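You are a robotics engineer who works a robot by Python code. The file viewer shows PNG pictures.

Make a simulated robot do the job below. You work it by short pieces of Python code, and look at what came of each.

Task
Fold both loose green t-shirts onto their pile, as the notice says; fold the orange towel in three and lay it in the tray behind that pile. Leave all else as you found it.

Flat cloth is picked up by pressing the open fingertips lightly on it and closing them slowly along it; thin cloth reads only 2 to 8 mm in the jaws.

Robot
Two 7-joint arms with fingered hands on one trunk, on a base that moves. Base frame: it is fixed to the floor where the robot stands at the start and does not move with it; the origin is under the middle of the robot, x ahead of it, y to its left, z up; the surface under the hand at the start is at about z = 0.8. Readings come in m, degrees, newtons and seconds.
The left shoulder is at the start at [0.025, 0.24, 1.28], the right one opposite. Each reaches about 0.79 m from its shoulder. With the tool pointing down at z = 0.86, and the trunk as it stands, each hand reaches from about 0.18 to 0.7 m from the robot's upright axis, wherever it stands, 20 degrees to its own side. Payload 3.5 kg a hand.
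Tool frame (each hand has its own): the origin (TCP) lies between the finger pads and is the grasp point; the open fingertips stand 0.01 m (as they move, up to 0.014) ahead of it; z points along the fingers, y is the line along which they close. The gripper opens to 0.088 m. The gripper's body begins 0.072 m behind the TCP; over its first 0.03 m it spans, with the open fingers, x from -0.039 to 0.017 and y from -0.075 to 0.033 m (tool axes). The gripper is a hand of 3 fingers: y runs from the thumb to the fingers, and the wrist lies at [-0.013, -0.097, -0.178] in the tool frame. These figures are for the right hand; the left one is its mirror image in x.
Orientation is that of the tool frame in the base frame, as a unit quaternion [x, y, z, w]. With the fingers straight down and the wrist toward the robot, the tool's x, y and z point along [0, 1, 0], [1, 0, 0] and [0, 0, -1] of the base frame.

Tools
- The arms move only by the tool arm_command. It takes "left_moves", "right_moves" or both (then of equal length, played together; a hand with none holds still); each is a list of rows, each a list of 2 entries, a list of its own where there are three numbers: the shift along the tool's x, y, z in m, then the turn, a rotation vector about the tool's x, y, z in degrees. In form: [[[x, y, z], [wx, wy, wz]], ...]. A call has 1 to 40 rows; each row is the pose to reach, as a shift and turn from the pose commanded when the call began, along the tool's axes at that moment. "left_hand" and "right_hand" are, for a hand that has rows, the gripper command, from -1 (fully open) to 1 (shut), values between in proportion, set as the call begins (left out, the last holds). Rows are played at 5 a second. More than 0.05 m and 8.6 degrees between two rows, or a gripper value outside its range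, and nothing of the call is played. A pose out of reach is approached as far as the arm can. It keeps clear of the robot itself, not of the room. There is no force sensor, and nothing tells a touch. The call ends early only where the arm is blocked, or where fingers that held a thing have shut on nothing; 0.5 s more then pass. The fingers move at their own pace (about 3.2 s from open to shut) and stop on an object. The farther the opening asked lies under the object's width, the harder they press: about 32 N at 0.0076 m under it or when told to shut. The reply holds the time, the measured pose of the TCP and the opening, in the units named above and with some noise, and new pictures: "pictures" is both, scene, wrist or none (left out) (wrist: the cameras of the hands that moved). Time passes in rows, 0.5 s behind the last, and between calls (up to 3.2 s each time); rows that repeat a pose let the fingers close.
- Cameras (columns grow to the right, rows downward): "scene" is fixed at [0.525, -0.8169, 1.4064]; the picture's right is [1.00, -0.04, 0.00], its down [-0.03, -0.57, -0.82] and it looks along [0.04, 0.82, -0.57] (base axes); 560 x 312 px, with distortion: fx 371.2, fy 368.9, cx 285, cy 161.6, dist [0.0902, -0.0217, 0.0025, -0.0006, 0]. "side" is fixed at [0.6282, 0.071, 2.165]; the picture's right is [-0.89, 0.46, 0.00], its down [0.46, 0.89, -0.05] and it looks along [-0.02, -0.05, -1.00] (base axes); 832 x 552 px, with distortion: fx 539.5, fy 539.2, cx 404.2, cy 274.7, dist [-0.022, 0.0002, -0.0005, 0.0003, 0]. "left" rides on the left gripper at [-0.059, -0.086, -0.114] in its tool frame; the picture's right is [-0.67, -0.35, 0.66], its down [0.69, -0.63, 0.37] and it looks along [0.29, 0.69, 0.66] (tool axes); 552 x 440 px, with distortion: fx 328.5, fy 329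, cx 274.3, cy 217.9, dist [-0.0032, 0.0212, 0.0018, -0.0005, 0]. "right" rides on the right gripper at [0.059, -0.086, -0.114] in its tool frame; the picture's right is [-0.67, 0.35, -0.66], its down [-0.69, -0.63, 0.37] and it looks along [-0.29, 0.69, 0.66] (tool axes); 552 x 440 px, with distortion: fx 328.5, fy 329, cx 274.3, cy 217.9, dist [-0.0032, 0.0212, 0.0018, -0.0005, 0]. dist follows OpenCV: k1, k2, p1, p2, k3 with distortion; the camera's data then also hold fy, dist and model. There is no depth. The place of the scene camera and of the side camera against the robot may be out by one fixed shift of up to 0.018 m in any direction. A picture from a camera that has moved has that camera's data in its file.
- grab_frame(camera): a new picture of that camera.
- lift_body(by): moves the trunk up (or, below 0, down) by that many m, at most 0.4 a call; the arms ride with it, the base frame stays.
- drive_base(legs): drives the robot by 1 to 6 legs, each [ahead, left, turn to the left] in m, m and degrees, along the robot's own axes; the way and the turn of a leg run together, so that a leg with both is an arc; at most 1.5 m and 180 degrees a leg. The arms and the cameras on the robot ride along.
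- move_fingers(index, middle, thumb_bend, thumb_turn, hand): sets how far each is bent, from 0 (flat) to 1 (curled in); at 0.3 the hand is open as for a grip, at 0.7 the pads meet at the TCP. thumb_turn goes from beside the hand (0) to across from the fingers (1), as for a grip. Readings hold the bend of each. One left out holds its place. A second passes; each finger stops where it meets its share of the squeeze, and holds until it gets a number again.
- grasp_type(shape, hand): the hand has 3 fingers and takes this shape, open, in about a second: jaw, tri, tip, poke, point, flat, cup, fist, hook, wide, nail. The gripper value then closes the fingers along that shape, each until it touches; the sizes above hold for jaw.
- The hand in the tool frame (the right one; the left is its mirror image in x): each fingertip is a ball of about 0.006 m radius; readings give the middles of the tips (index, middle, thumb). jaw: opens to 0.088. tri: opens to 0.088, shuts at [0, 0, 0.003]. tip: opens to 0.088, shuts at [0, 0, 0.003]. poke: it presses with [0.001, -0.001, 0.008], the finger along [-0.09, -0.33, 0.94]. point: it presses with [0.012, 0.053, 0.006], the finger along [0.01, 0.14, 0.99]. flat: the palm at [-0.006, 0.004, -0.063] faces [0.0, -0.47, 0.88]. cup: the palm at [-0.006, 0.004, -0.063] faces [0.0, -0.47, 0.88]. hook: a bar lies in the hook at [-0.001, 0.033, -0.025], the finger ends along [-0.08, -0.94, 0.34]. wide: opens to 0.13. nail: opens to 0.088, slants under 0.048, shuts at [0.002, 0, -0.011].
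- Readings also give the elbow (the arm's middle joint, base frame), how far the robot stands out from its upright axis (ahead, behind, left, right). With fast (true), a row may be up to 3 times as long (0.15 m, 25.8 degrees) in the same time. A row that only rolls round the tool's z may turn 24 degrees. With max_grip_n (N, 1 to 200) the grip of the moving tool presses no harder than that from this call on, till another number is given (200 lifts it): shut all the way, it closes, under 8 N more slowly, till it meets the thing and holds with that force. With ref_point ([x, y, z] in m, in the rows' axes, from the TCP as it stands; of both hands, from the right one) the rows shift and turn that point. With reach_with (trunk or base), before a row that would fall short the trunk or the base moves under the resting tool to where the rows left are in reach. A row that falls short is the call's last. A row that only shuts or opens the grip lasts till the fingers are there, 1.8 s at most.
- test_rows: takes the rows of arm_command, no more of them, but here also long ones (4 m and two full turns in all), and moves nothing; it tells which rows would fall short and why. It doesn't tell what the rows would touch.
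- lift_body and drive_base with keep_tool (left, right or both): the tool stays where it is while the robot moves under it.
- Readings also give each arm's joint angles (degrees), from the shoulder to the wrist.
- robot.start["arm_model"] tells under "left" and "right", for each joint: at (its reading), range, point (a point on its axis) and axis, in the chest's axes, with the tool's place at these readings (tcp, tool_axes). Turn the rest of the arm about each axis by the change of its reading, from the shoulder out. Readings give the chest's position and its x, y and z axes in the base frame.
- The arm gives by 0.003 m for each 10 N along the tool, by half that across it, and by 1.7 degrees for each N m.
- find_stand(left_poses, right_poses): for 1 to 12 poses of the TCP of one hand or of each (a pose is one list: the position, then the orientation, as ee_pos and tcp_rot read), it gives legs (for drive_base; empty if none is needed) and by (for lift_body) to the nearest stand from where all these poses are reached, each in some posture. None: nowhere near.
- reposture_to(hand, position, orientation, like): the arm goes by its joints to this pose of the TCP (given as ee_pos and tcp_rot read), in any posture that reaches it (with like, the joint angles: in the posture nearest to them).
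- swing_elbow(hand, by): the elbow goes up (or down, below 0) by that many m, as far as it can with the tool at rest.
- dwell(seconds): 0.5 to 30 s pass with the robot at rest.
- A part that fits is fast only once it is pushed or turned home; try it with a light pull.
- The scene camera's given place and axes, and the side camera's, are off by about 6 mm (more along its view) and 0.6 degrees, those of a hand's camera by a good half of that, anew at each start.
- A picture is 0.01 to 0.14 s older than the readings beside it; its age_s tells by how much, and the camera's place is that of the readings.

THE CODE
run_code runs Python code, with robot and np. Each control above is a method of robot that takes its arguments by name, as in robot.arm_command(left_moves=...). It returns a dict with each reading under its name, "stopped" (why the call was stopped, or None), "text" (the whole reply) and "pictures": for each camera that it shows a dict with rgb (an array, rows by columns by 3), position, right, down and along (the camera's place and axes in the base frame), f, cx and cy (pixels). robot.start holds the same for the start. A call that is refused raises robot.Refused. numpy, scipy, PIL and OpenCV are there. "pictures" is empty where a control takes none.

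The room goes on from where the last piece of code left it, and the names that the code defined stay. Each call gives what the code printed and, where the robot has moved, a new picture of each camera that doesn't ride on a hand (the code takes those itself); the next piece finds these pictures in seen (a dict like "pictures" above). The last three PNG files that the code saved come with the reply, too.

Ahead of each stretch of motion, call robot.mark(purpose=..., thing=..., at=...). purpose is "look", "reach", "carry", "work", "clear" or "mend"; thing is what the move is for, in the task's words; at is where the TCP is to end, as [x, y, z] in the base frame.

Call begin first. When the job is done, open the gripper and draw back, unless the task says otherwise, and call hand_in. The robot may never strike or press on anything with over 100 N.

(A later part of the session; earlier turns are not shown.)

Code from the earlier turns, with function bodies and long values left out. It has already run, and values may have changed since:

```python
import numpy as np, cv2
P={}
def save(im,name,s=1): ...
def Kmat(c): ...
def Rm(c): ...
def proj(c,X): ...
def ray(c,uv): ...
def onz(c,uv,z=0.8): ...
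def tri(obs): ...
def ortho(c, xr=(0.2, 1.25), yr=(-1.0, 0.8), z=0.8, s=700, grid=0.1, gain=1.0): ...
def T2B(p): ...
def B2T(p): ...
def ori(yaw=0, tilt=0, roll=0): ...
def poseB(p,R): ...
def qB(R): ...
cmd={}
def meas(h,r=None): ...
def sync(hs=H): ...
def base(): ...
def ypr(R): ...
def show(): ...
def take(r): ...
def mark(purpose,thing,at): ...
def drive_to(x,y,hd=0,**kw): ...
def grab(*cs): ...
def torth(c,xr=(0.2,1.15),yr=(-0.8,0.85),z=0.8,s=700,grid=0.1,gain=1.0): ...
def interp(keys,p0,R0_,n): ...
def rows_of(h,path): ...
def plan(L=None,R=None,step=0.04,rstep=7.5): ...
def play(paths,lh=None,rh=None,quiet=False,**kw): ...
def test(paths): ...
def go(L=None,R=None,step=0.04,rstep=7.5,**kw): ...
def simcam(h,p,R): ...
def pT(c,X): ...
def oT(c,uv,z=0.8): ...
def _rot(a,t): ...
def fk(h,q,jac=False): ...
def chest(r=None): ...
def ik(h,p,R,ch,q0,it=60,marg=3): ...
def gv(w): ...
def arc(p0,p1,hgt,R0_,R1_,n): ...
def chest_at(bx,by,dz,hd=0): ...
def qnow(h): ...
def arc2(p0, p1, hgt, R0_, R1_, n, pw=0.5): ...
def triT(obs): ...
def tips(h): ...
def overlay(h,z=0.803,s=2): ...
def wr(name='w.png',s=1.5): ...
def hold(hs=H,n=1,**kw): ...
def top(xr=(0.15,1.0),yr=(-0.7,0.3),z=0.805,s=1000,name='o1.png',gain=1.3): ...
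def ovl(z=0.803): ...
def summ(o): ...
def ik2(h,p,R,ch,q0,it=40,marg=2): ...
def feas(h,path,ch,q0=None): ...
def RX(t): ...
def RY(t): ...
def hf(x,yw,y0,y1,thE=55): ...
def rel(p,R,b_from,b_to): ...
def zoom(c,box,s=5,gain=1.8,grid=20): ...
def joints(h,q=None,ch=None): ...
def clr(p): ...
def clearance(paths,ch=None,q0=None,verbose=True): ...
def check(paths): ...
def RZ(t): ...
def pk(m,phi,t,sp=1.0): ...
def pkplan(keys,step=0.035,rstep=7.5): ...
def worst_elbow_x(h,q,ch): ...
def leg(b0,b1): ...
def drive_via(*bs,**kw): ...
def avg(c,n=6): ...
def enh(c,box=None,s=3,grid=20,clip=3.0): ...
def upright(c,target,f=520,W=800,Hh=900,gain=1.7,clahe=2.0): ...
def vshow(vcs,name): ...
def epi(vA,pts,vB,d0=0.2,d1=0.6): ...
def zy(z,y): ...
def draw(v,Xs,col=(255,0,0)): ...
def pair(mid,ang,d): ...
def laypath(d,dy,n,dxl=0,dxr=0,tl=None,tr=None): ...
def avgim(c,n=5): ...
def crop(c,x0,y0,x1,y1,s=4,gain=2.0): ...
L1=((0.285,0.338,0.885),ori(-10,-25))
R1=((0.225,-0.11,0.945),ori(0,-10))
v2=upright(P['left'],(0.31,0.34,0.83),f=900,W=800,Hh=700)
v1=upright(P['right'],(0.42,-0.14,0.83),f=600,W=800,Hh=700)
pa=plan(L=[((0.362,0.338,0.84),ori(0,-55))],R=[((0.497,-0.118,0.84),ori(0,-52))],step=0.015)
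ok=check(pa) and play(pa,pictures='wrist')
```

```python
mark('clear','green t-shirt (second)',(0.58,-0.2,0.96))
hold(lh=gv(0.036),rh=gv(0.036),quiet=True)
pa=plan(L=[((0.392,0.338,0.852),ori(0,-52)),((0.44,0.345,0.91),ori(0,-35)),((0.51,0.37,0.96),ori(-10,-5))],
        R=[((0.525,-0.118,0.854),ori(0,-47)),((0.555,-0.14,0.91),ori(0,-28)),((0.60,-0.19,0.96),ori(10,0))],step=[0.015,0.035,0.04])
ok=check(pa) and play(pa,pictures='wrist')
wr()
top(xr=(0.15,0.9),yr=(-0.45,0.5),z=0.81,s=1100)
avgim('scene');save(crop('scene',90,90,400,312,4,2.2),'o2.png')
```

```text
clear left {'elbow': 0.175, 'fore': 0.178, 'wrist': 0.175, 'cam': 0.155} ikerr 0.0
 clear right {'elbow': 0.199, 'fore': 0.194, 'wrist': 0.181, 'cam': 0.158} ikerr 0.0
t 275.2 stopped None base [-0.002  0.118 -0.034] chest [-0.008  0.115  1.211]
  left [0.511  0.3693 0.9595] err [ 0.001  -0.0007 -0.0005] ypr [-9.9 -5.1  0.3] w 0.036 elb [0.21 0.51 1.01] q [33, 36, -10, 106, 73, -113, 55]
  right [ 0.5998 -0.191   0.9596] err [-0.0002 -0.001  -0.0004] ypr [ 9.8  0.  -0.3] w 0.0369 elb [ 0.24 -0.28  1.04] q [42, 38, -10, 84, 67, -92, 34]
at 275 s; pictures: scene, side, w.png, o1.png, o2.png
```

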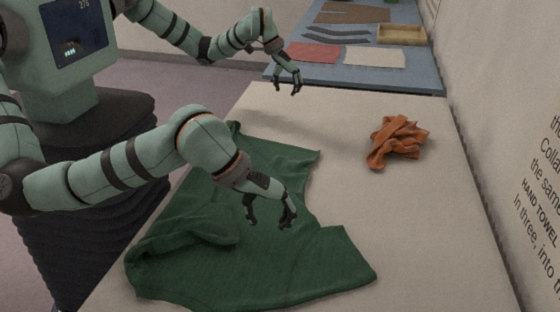

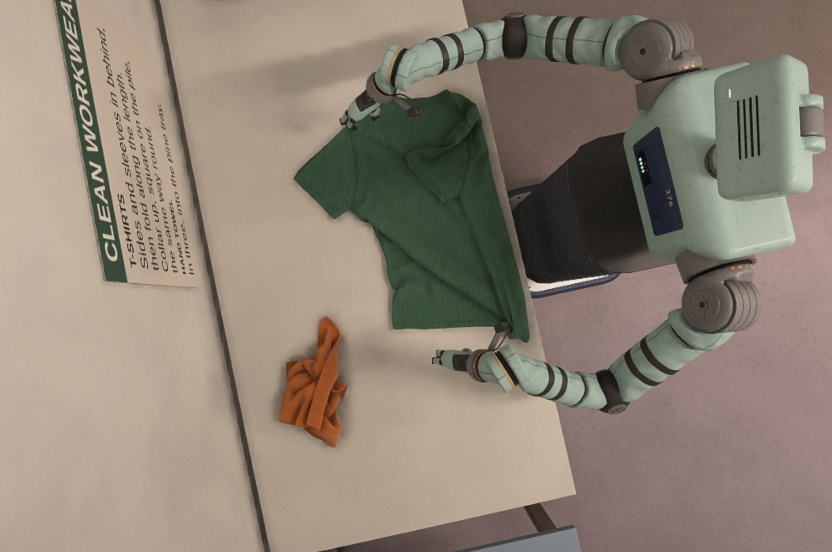

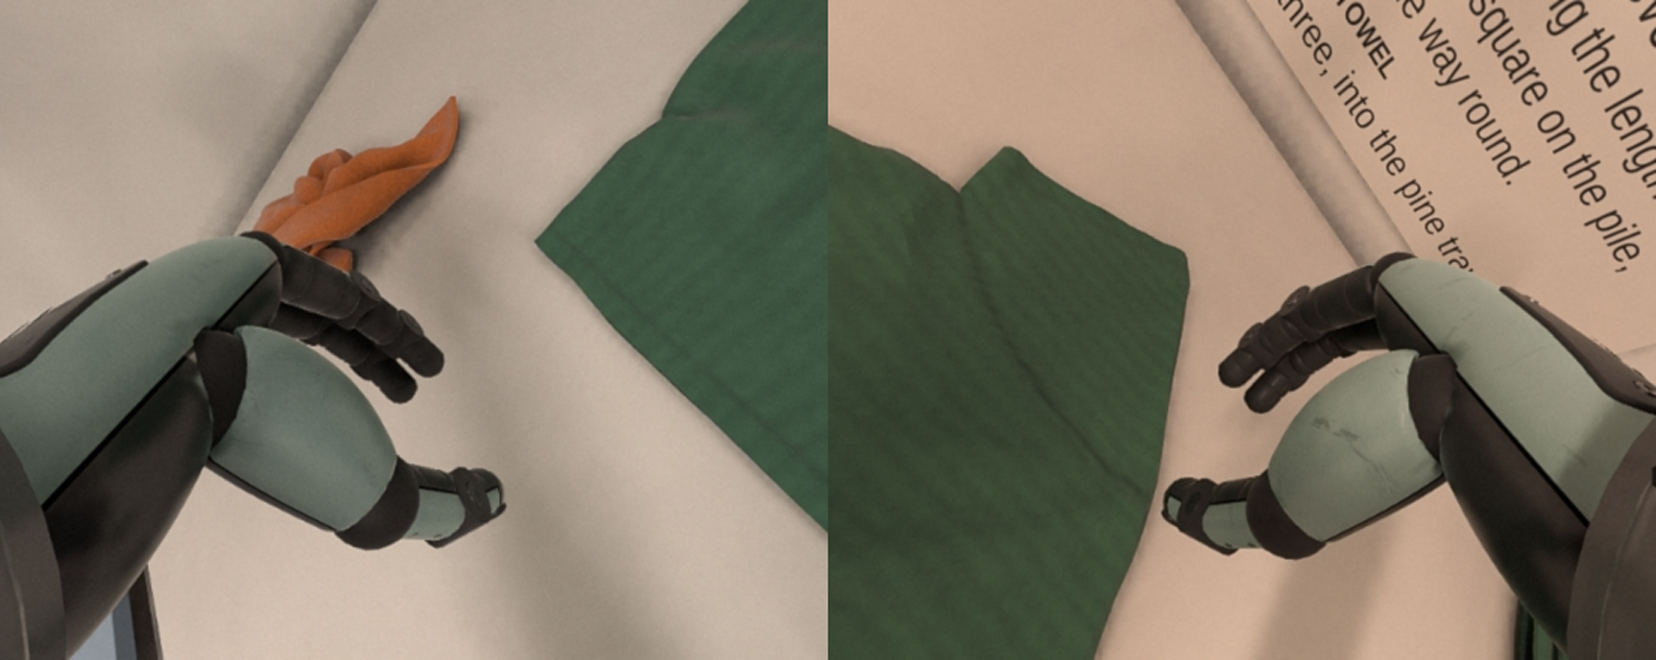

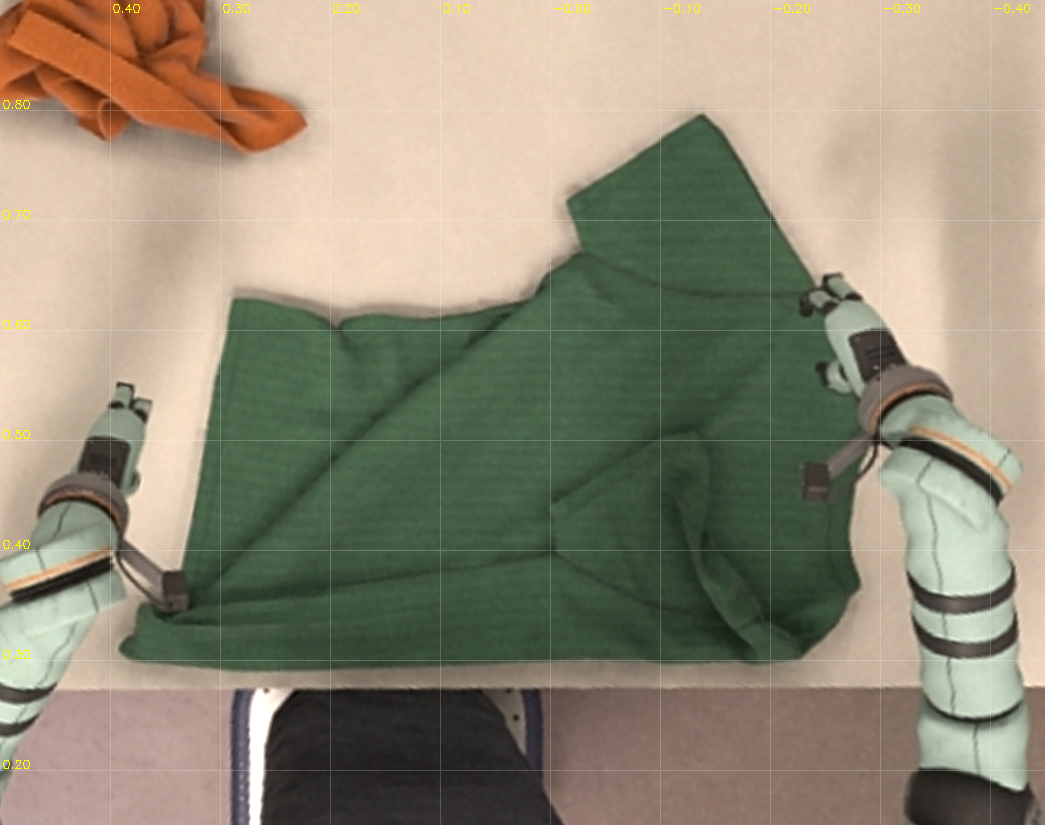

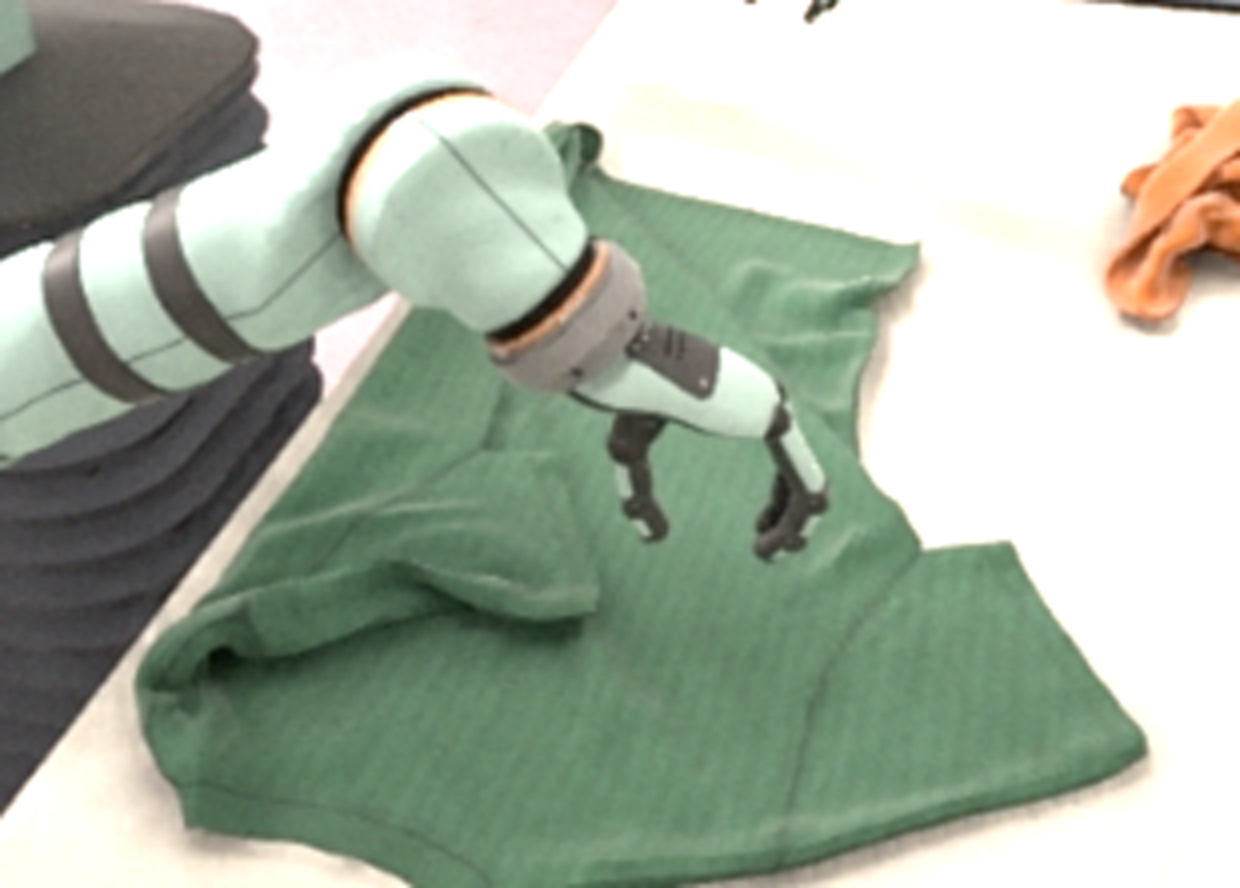

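```python
print('hem',oT(P['left'],(357.3,160.7),0.805),oT(P['left'],(552/1.0,352),0.805),oT(P['left'],(440,78),0.805))
print('cuff up',oT(P['right'],(238.7,169.3),0.805),'low',oT(P['right'],(120,97),0.805),'sh',oT(P['right'],(215,335),0.805), 'pit',oT(P['right'],(88,128),0.805))
for bx,dz in[(0.10,-0.07),(0.06,-0.12)]:
  for by in(0.118,0.09):
    ch=chest_at(bx,by,dz)
    print(bx,by,dz)
    for yaw in(0,15,30):
        o=feas('right',interp([((0.78,-0.13,0.809),ori(yaw,0))],cmd['right'][0]+[bx,0,0],cmd['right'][1],[6])+[((0.81,-0.13,0.83),ori(yaw,15))],ch,q0=qnow('right'));print('  R',yaw,summ(o))
    o=feas('left',interp([((0.62,0.27,0.809),ori(0,0)),((0.70,0.38,0.83),ori(0,5))],cmd['left'][0]+[bx,0,0],cmd['left'][1],[4,4]),ch,q0=qnow('left'));print('  L',summ(o))
```

```text
hem [0.6381 0.287  0.805 ] [0.4324 0.3241 0.805 ] [0.6207 0.185  0.805 ]
cuff up [ 0.805 -0.141  0.805] low [ 0.7309 -0.0177  0.805 ] sh [ 0.6449 -0.2464  0.805 ] pit [ 0.681  -0.0358  0.805 ]
0.1 0.118 -0.07
  R 0  79  73  67  58  48  33  39
  R 15  78  72  64  56  44  24  30
  R 30  77  70  62  51  35 x12 x16
  L 106 103  98  92  90  87  83  78
0.1 0.09 -0.07
  R 0  80  74  68  59  49  33  40
  R 15  80  73  66  57  45  26  33
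  R 30  79  72  63  53  38 x08 x08
  L 105 103  99  93  90  87  82  77
0.06 0.118 -0.12
  R 0  84  77  69  60  47  25  35
  R 15  83  76  67  57  42 x02  23
  R 30  82  74  64  52  33 x17 x22
  L 109 105 100  93  90  86  82  76
0.06 0.09 -0.12
  R 0  85  78  70  60  48  26  36
  R 15  85  77  69  58  44  10  26
  R 30  84  76  66  54  36 x15 x18
  L 109 105 100  94  90  86  81  75
at 275 s; pictures: none, as the robot has not moved
```

```python
gL=np.array([0.620,0.270,0.809]); gR=np.array([0.776,-0.122,0.809]); OL=ori(0,0); OR=ori(14,0)
mark('reach','green t-shirt (second)',gR)
r=drive_to(0.10,0.112,0); print(r['stopped'])
pa=plan(L=[(gL+[0,0,0.03],OL)],R=[(gR+[0,0,0.03],OR)])
ok=check(pa) and play(pa,pictures='wrist')
ovl(0.803)
```

```text
None
 clear left {'elbow': 0.111, 'fore': 0.126, 'wrist': 0.165, 'cam': 0.127} ikerr 0.0
 clear right {'elbow': 0.191, 'fore': 0.181, 'wrist': 0.165, 'cam': 0.128} ikerr 0.0
t 278.9 stopped None base [ 0.101  0.111 -0.134] chest [0.097 0.109 1.211]
  left [0.6189 0.27   0.8407] err [-0.0011 -0.      0.0017] ypr [-0.   0.3 -0.2] w 0.036 elb [0.28 0.44 0.96] q [27, 22, -25, 99, 36, -92, 63]
  right [ 0.7754 -0.1214  0.8402] err [-0.0006  0.0006  0.0012] ypr [14.1  0.  -0.2] w 0.0369 elb [ 0.4  -0.19  1.05] q [54, 22, -19, 44, 53, -60, 11]
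at 279 s; pictures: scene, side, w.png
```

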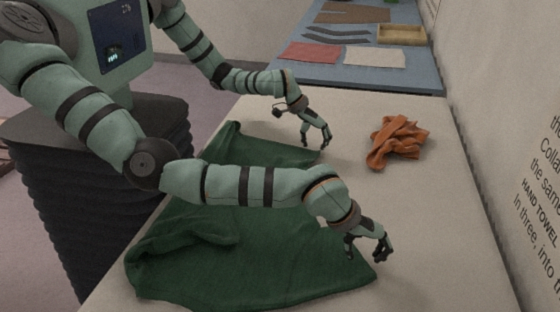

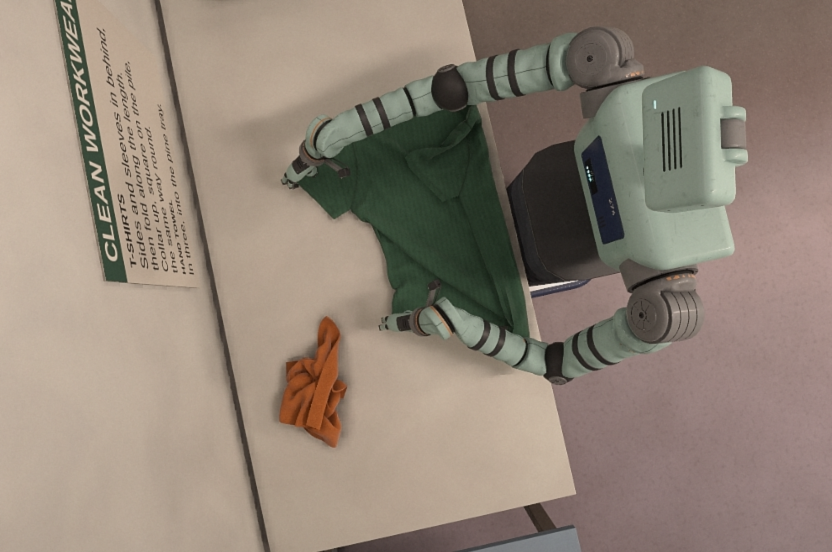

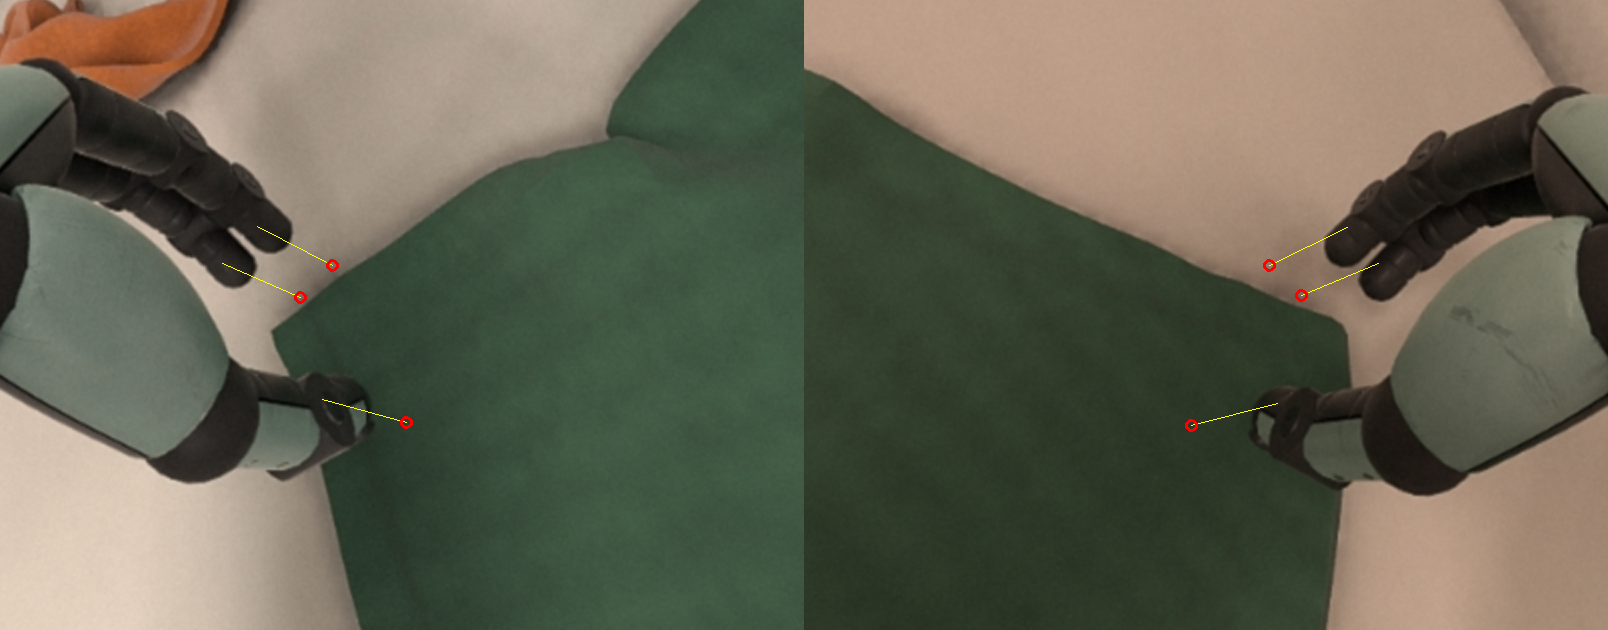

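```python
gL=gL+[0.003,0,0]; gR=gR+[0.002,0,0]
pa=plan(L=[(gL+[0,0,0.008],OL),(gL,OL)],R=[(gR+[0,0,0.008],OR),(gR,OR)],step=[0.012,0.004])
ok=play(pa)
hold(lh=1,rh=1,quiet=True)
mark('work','green t-shirt (second)',gL+[0.05,0.09,0.025])
pa=plan(L=[(gL+[0.004,0.005,0.022],OL)],R=[(gR+[0.003,0,0.022],ori(14,4))],step=0.012)
play(pa,pictures='wrist'); wr()
```

```text
t 280.2 stopped None base [ 0.101  0.111 -0.134] chest [0.096 0.109 1.211]
  left [0.6209 0.2701 0.8118] err [-0.0021  0.0001  0.0028] ypr [-0.   0.2 -0.1] w 0.036 elb [0.28 0.44 0.96] q [26, 22, -27, 94, 33, -85, 61]
  right [ 0.7773 -0.1222  0.8108] err [-0.0007 -0.0002  0.0018] ypr [14.1  0.  -0.2] w 0.0369 elb [ 0.41 -0.17  1.06] q [56, 20, -19, 33, 53, -51, 3]
t 283.7 stopped None base [ 0.101  0.111 -0.134] chest [0.097 0.109 1.211]
  left [0.6255 0.2751 0.8325] err [-0.0015  0.0001  0.0015] ypr [-0.   0.3 -0.2] w 0.0 elb [0.29 0.44 0.96] q [27, 22, -25, 96, 36, -89, 61]
  right [ 0.7797 -0.1221  0.8322] err [-0.0013 -0.0001  0.0012] ypr [14.   4.1 -0.1] w 0.0 elb [ 0.39 -0.19  1.04] q [52, 22, -18, 44, 52, -54, 8]
at 284 s; pictures: scene, side, w.png
```

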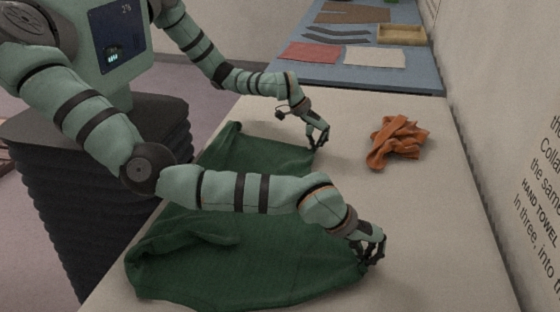

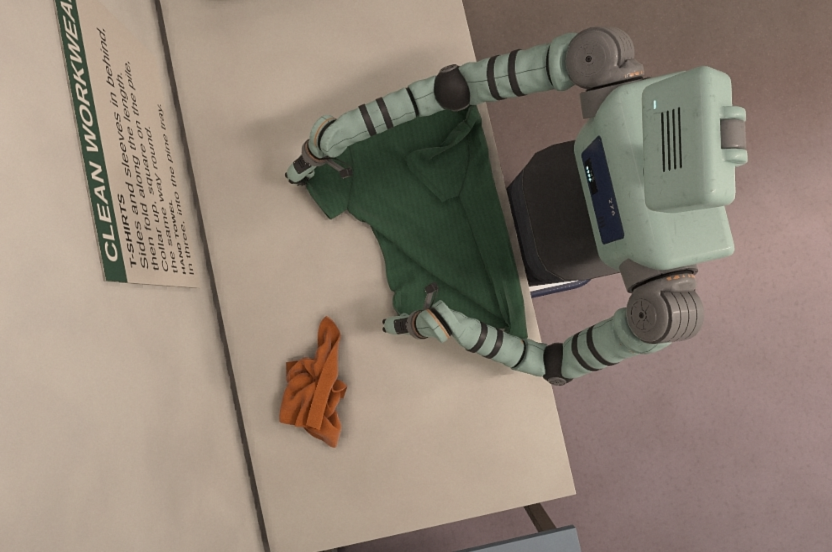

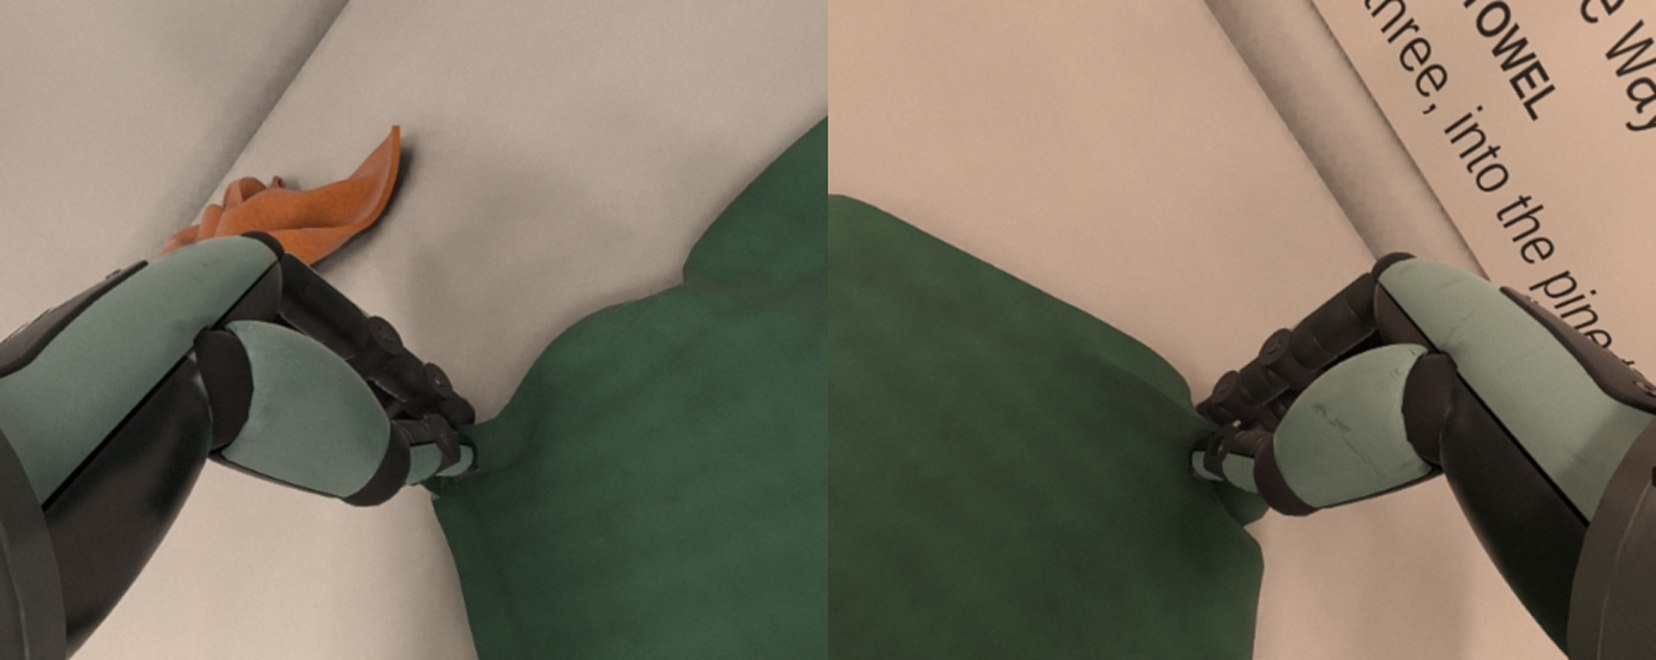

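```python
pa=plan(L=[((0.663,0.36,0.832),ori(10,10))],R=[((0.79,-0.127,0.832),ori(14,10))],step=0.015)
check(pa) and play(pa,pictures='wrist'); wr()
top(xr=(0.15,0.9),yr=(-0.45,0.5),z=0.81,s=1100)
avgim('scene');save(crop('scene',90,90,400,312,4,2.2),'o2.png')
```

```text
clear left {'elbow': 0.116, 'fore': 0.126, 'wrist': 0.138, 'cam': 0.104} ikerr 0.0
 clear right {'elbow': 0.195, 'fore': 0.158, 'wrist': 0.138, 'cam': 0.104} ikerr 0.0
t 286.5 stopped None base [ 0.101  0.111 -0.134] chest [0.097 0.11  1.211]
  left [0.6613 0.3607 0.8332] err [-0.0017  0.0007  0.0012] ypr [10.1 10.3  0.2] w 0.0 elb [0.27 0.47 0.97] q [25, 28, -22, 93, 24, -75, 64]
  right [ 0.7889 -0.1268  0.8333] err [-0.0011  0.0002  0.0013] ypr [14.2  9.9 -0.2] w 0.0 elb [ 0.38 -0.2   1.04] q [50, 23, -18, 46, 51, -46, 4]
at 287 s; pictures: scene, side, w.png, o1.png, o2.png
```

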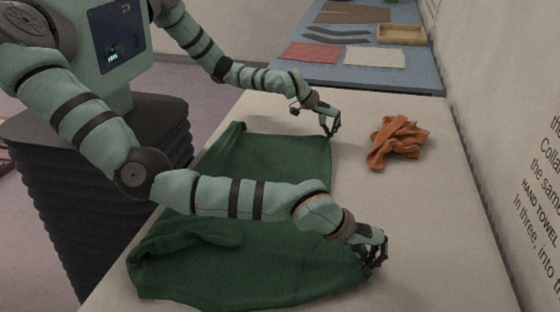

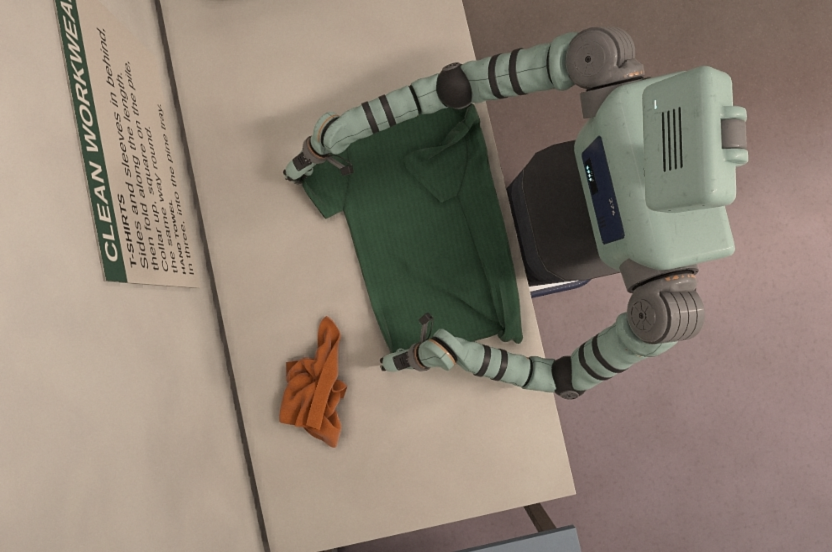

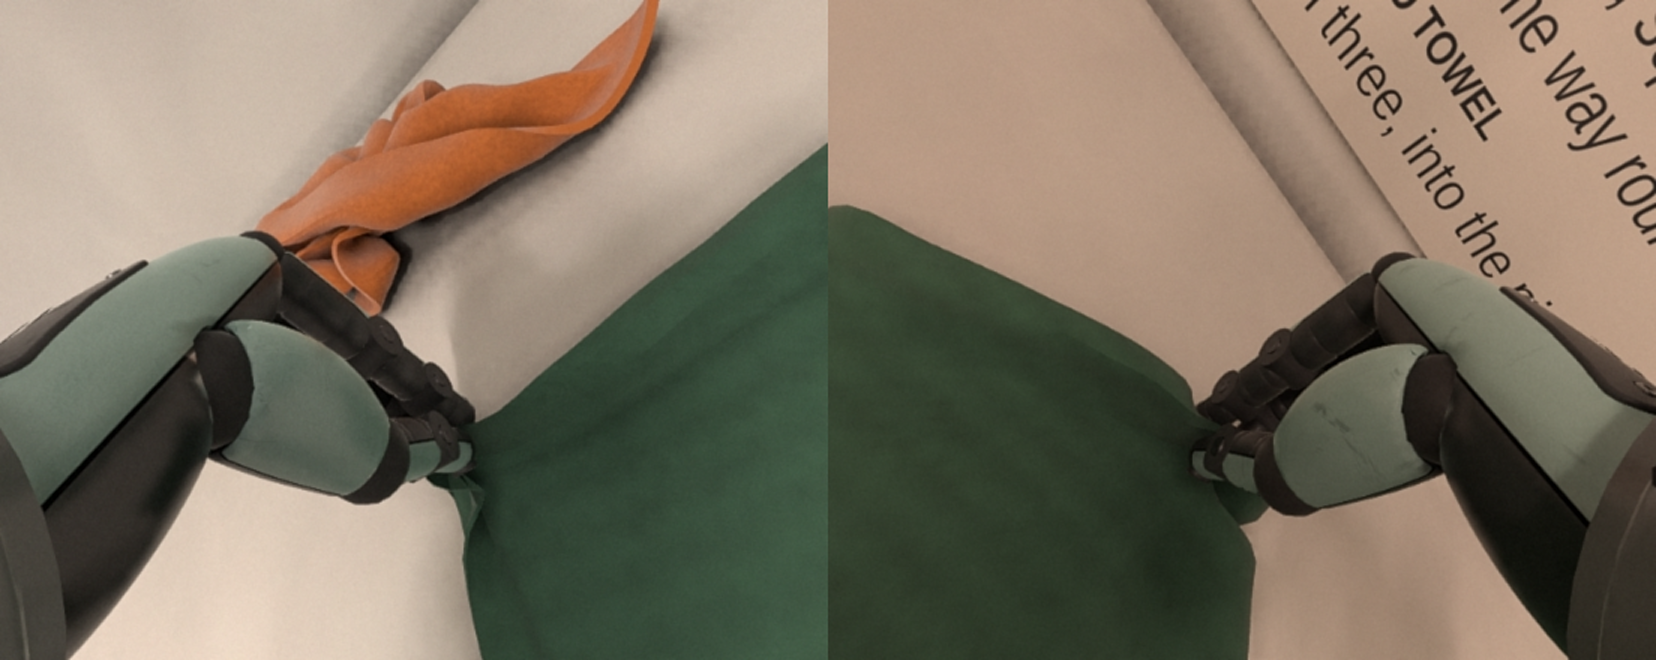

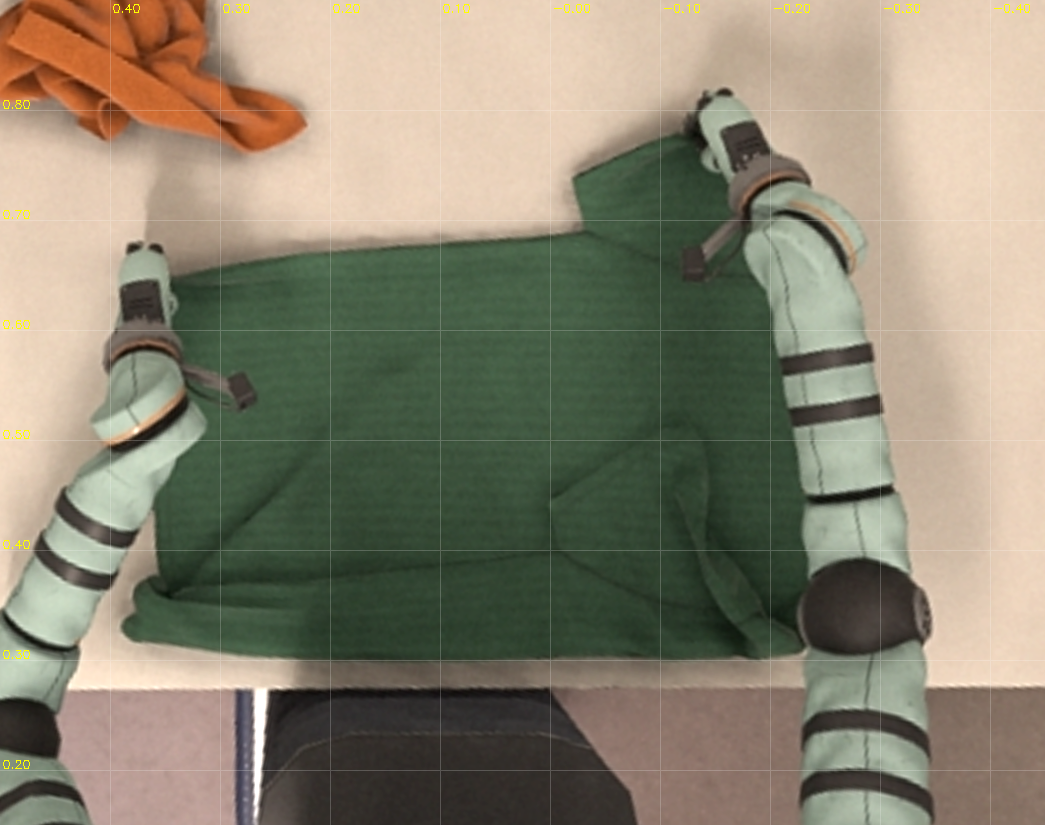

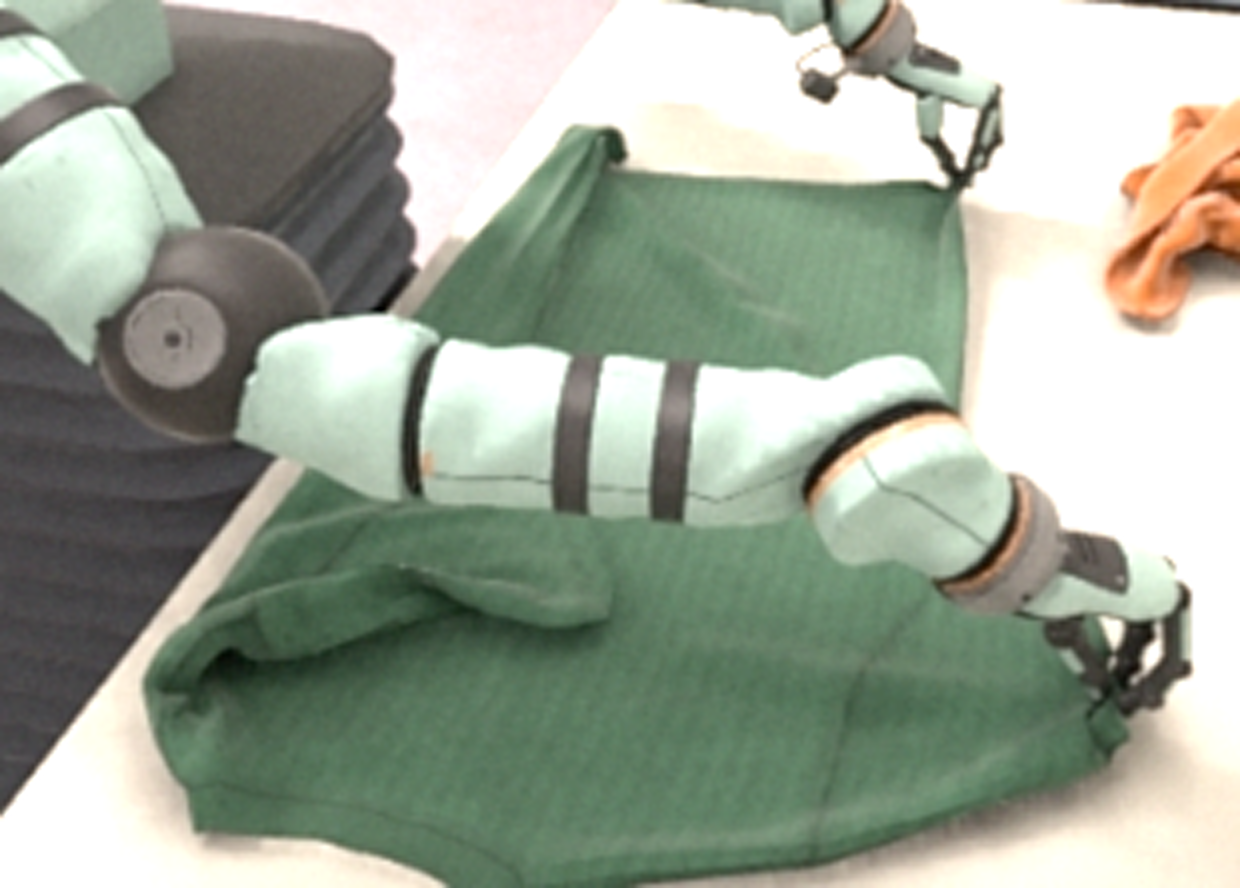

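```python
eR=np.array([0.378,-0.125,0.85]); eL=np.array([0.505,0.362,0.842])
mark('work','green t-shirt (second)',eR)
pR,RR_=cmd['right'];pL,RL=cmd['left']
# first half
kR=[((0.775,-0.127,0.865),ori(12,14)),((0.735,-0.127,0.905),ori(9,20)),((0.685,-0.126,0.933),ori(5,26)),((0.635,-0.126,0.945),ori(2,30))]
kL=[((0.657,0.361,0.845),ori(8,14)),((0.64,0.361,0.862),ori(6,19)),((0.615,0.361,0.874),ori(4,24)),((0.588,0.361,0.88),ori(2,28))]
pa=plan(L=kL,R=kR,step=0.03)
ok=check(pa) and play(pa)
if ok:
    r=drive_to(-0.02,0.112,0,keep_tool='left'); print(r['stopped']); show()
    kR=[((0.465,-0.125,0.925),ori(-4,36)),((0.415,-0.125,0.89),ori(-9,42)),(eR,ori(-14,46))]
    kL=[((0.555,0.362,0.873),ori(1,35)),((0.525,0.362,0.858),ori(0,42)),(eL,ori(0,48))]
    pa=plan(L=kL,R=kR,step=0.025)
    check(pa) and play(pa,pictures='wrist'); wr()
top(xr=(0.15,0.9),yr=(-0.45,0.5),z=0.81,s=1100)
avgim('scene');save(crop('scene',90,90,400,312,4,2.2),'o2.png')
```

```text
clear left {'elbow': 0.12, 'fore': 0.123, 'wrist': 0.14, 'cam': 0.107} ikerr 0.0
 clear right {'elbow': 0.105, 'fore': 0.121, 'wrist': 0.15, 'cam': 0.117} ikerr 0.0
t 288.9 stopped None base [ 0.101  0.111 -0.134] chest [0.095 0.11  1.21 ]
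  left [0.5853 0.3613 0.8819] err [-0.0027  0.0003  0.0019] ypr [ 2.  28.1 -0.2] w 0.0 elb [0.17 0.52 0.96] q [6, 36, -21, 118, 6, -60, 65]
  right [ 0.6322 -0.1256  0.9469] err [-0.0028  0.0004  0.0019] ypr [ 1.9 30.1 -0.1] w 0.0 elb [ 0.21 -0.23  0.93] q [13, 22, -8, 117, 21, -66, 40]
None
t 292.1 stopped None base [-0.015  0.109  0.266] chest [-0.022  0.109  1.211]
  left [0.5881 0.3614 0.8804] err [0. 0. 0.] ypr [ 2.1 27.9 -0.2] w 0.0 elb [0.16 0.49 0.98] q [26, 33, -24, 92, 10, -52, 61]
  right [ 0.5151 -0.1242  0.9463] err [0. 0. 0.] ypr [ 2.1 29.9 -0.2] w 0.0 elb [ 0.09 -0.23  0.94] q [13, 22, -8, 117, 21, -66, 40]
 clear left {'elbow': 0.171, 'fore': 0.058, 'wrist': 0.037, 'cam': 0.029} ikerr 0.0
 clear right {'elbow': 0.193, 'fore': 0.144, 'wrist': 0.085, 'cam': 0.045} ikerr 0.0
t 294.7 stopped None base [-0.015  0.109  0.266] chest [-0.024  0.11   1.211]
  left [0.5039 0.3622 0.8419] err [-0.0011  0.0002 -0.0001] ypr [-0.  47.9 -0.1] w 0.0 elb [0.02 0.43 0.92] q [1, 16, -10, 97, -46, -15, 69]
  right [ 0.3773 -0.1251  0.85  ] err [-0.0007 -0.0001 -0.    ] ypr [-14.   45.7  -0. ] w 0.0 elb [-0.09 -0.17  0.93] q [-20, 10, -20, 118, -62, -37, 85]
at 295 s; pictures: scene, side, w.png, o1.png, o2.png
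```

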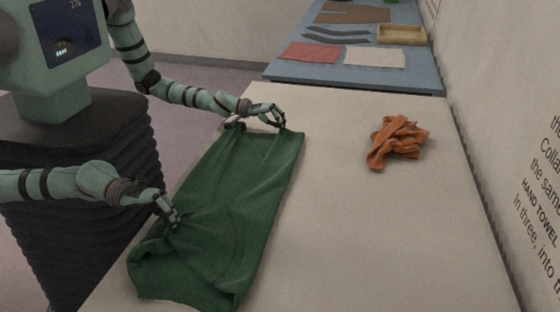

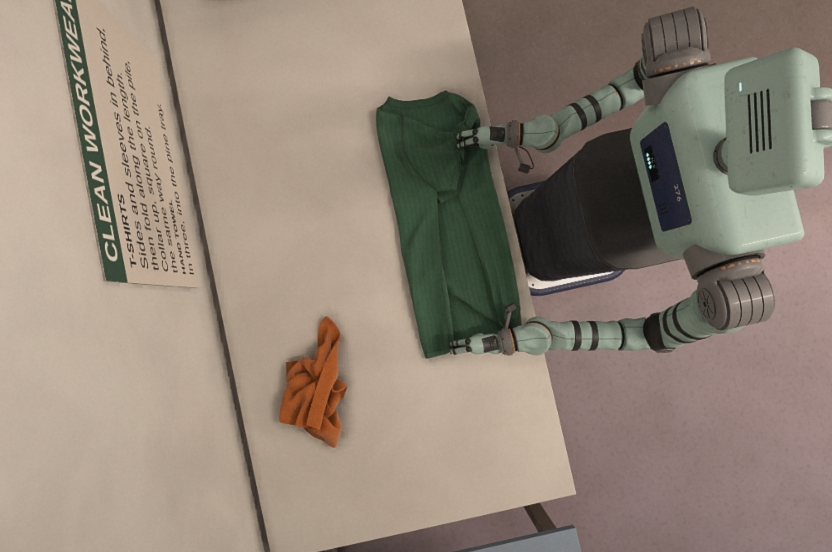

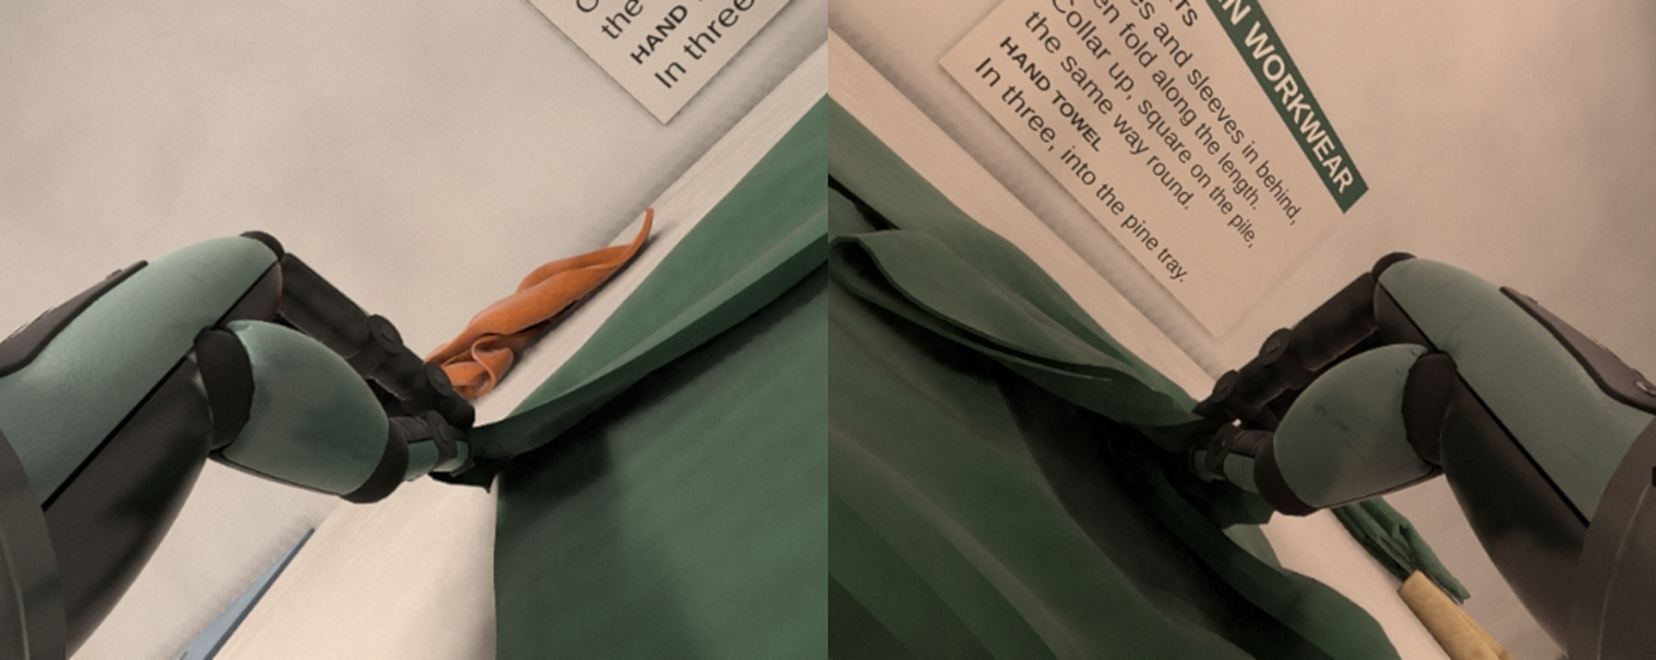

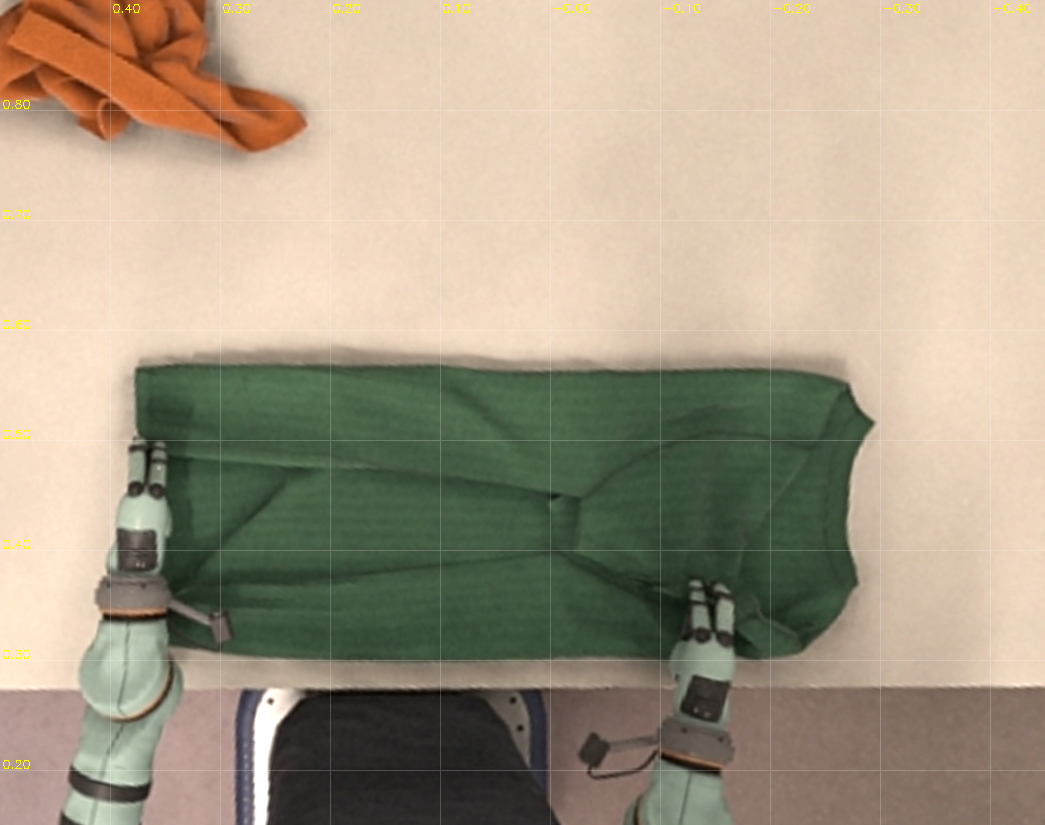

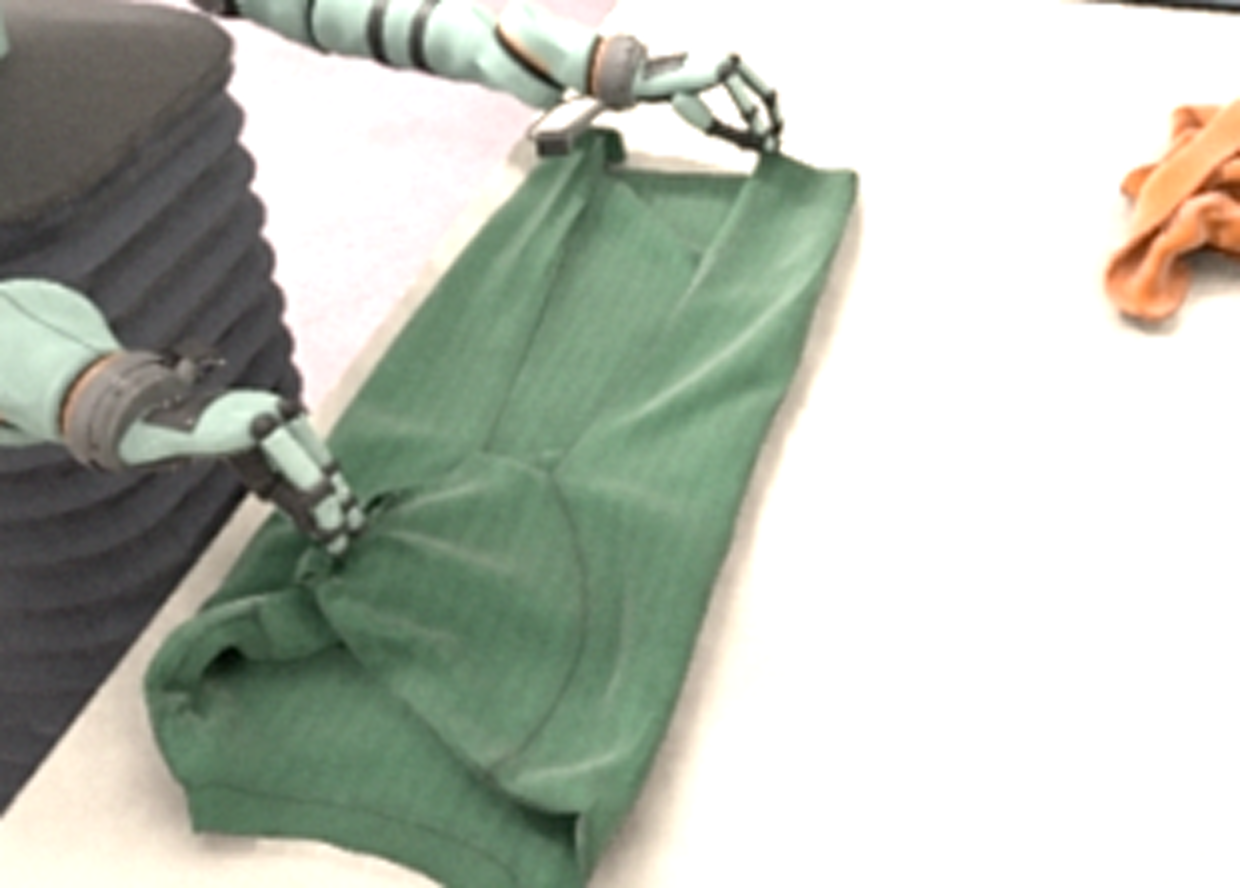

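```python
pa=plan(L=[((0.511,0.362,0.836),ori(0,46))],R=[((0.386,-0.125,0.843),ori(-14,46))])
play(pa,quiet=True)
mark('clear','green t-shirt (second)',(0.36,-0.25,0.95))
hold(lh=gv(0.036),rh=gv(0.036),quiet=True)
pa=plan(L=[((0.485,0.364,0.853),ori(0,42)),((0.44,0.39,0.895),ori(-20,25)),((0.365,0.42,0.905),ori(-50,0))],
        R=[((0.36,-0.119,0.862),ori(-14,42)),((0.35,-0.17,0.92),ori(-10,28)),((0.36,-0.27,0.95),ori(10,10))],step=[0.015,0.035,0.04])
ok=check(pa) and play(pa,pictures='wrist')
avgim('left',3)
v2=upright(P['left'],(0.35,0.35,0.82),f=900,W=900,Hh=700);save(v2['rgb'],'w.png')
top(xr=(0.2,0.7),yr=(-0.4,0.5),z=0.815,s=1400)
avgim('scene');save(crop('scene',90,90,340,312,5,2.2),'o2.png')
```

```text
clear left {'elbow': 0.228, 'fore': 0.067, 'wrist': 0.048, 'cam': 0.037} ikerr 0.0
 clear right {'elbow': 0.331, 'fore': 0.148, 'wrist': 0.088, 'cam': 0.048} ikerr 0.0
t 300.3 stopped None base [-0.015  0.109  0.266] chest [-0.024  0.109  1.211]
  left [0.364  0.4193 0.9054] err [-0.001  -0.0007  0.0004] ypr [-50.1   0.    0.1] w 0.0366 elb [0.12 0.63 1.26] q [67, 94, -96, 120, 102, -20, -17]
  right [ 0.3593 -0.2703  0.9498] err [-0.0007 -0.0003 -0.0002] ypr [ 9.9 10.2 -0.2] w 0.0375 elb [-0.03 -0.42  1.11] q [-19, 70, 10, 130, 64, -54, 40]
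at 300 s; pictures: scene, side, w.png, o1.png, o2.png
```

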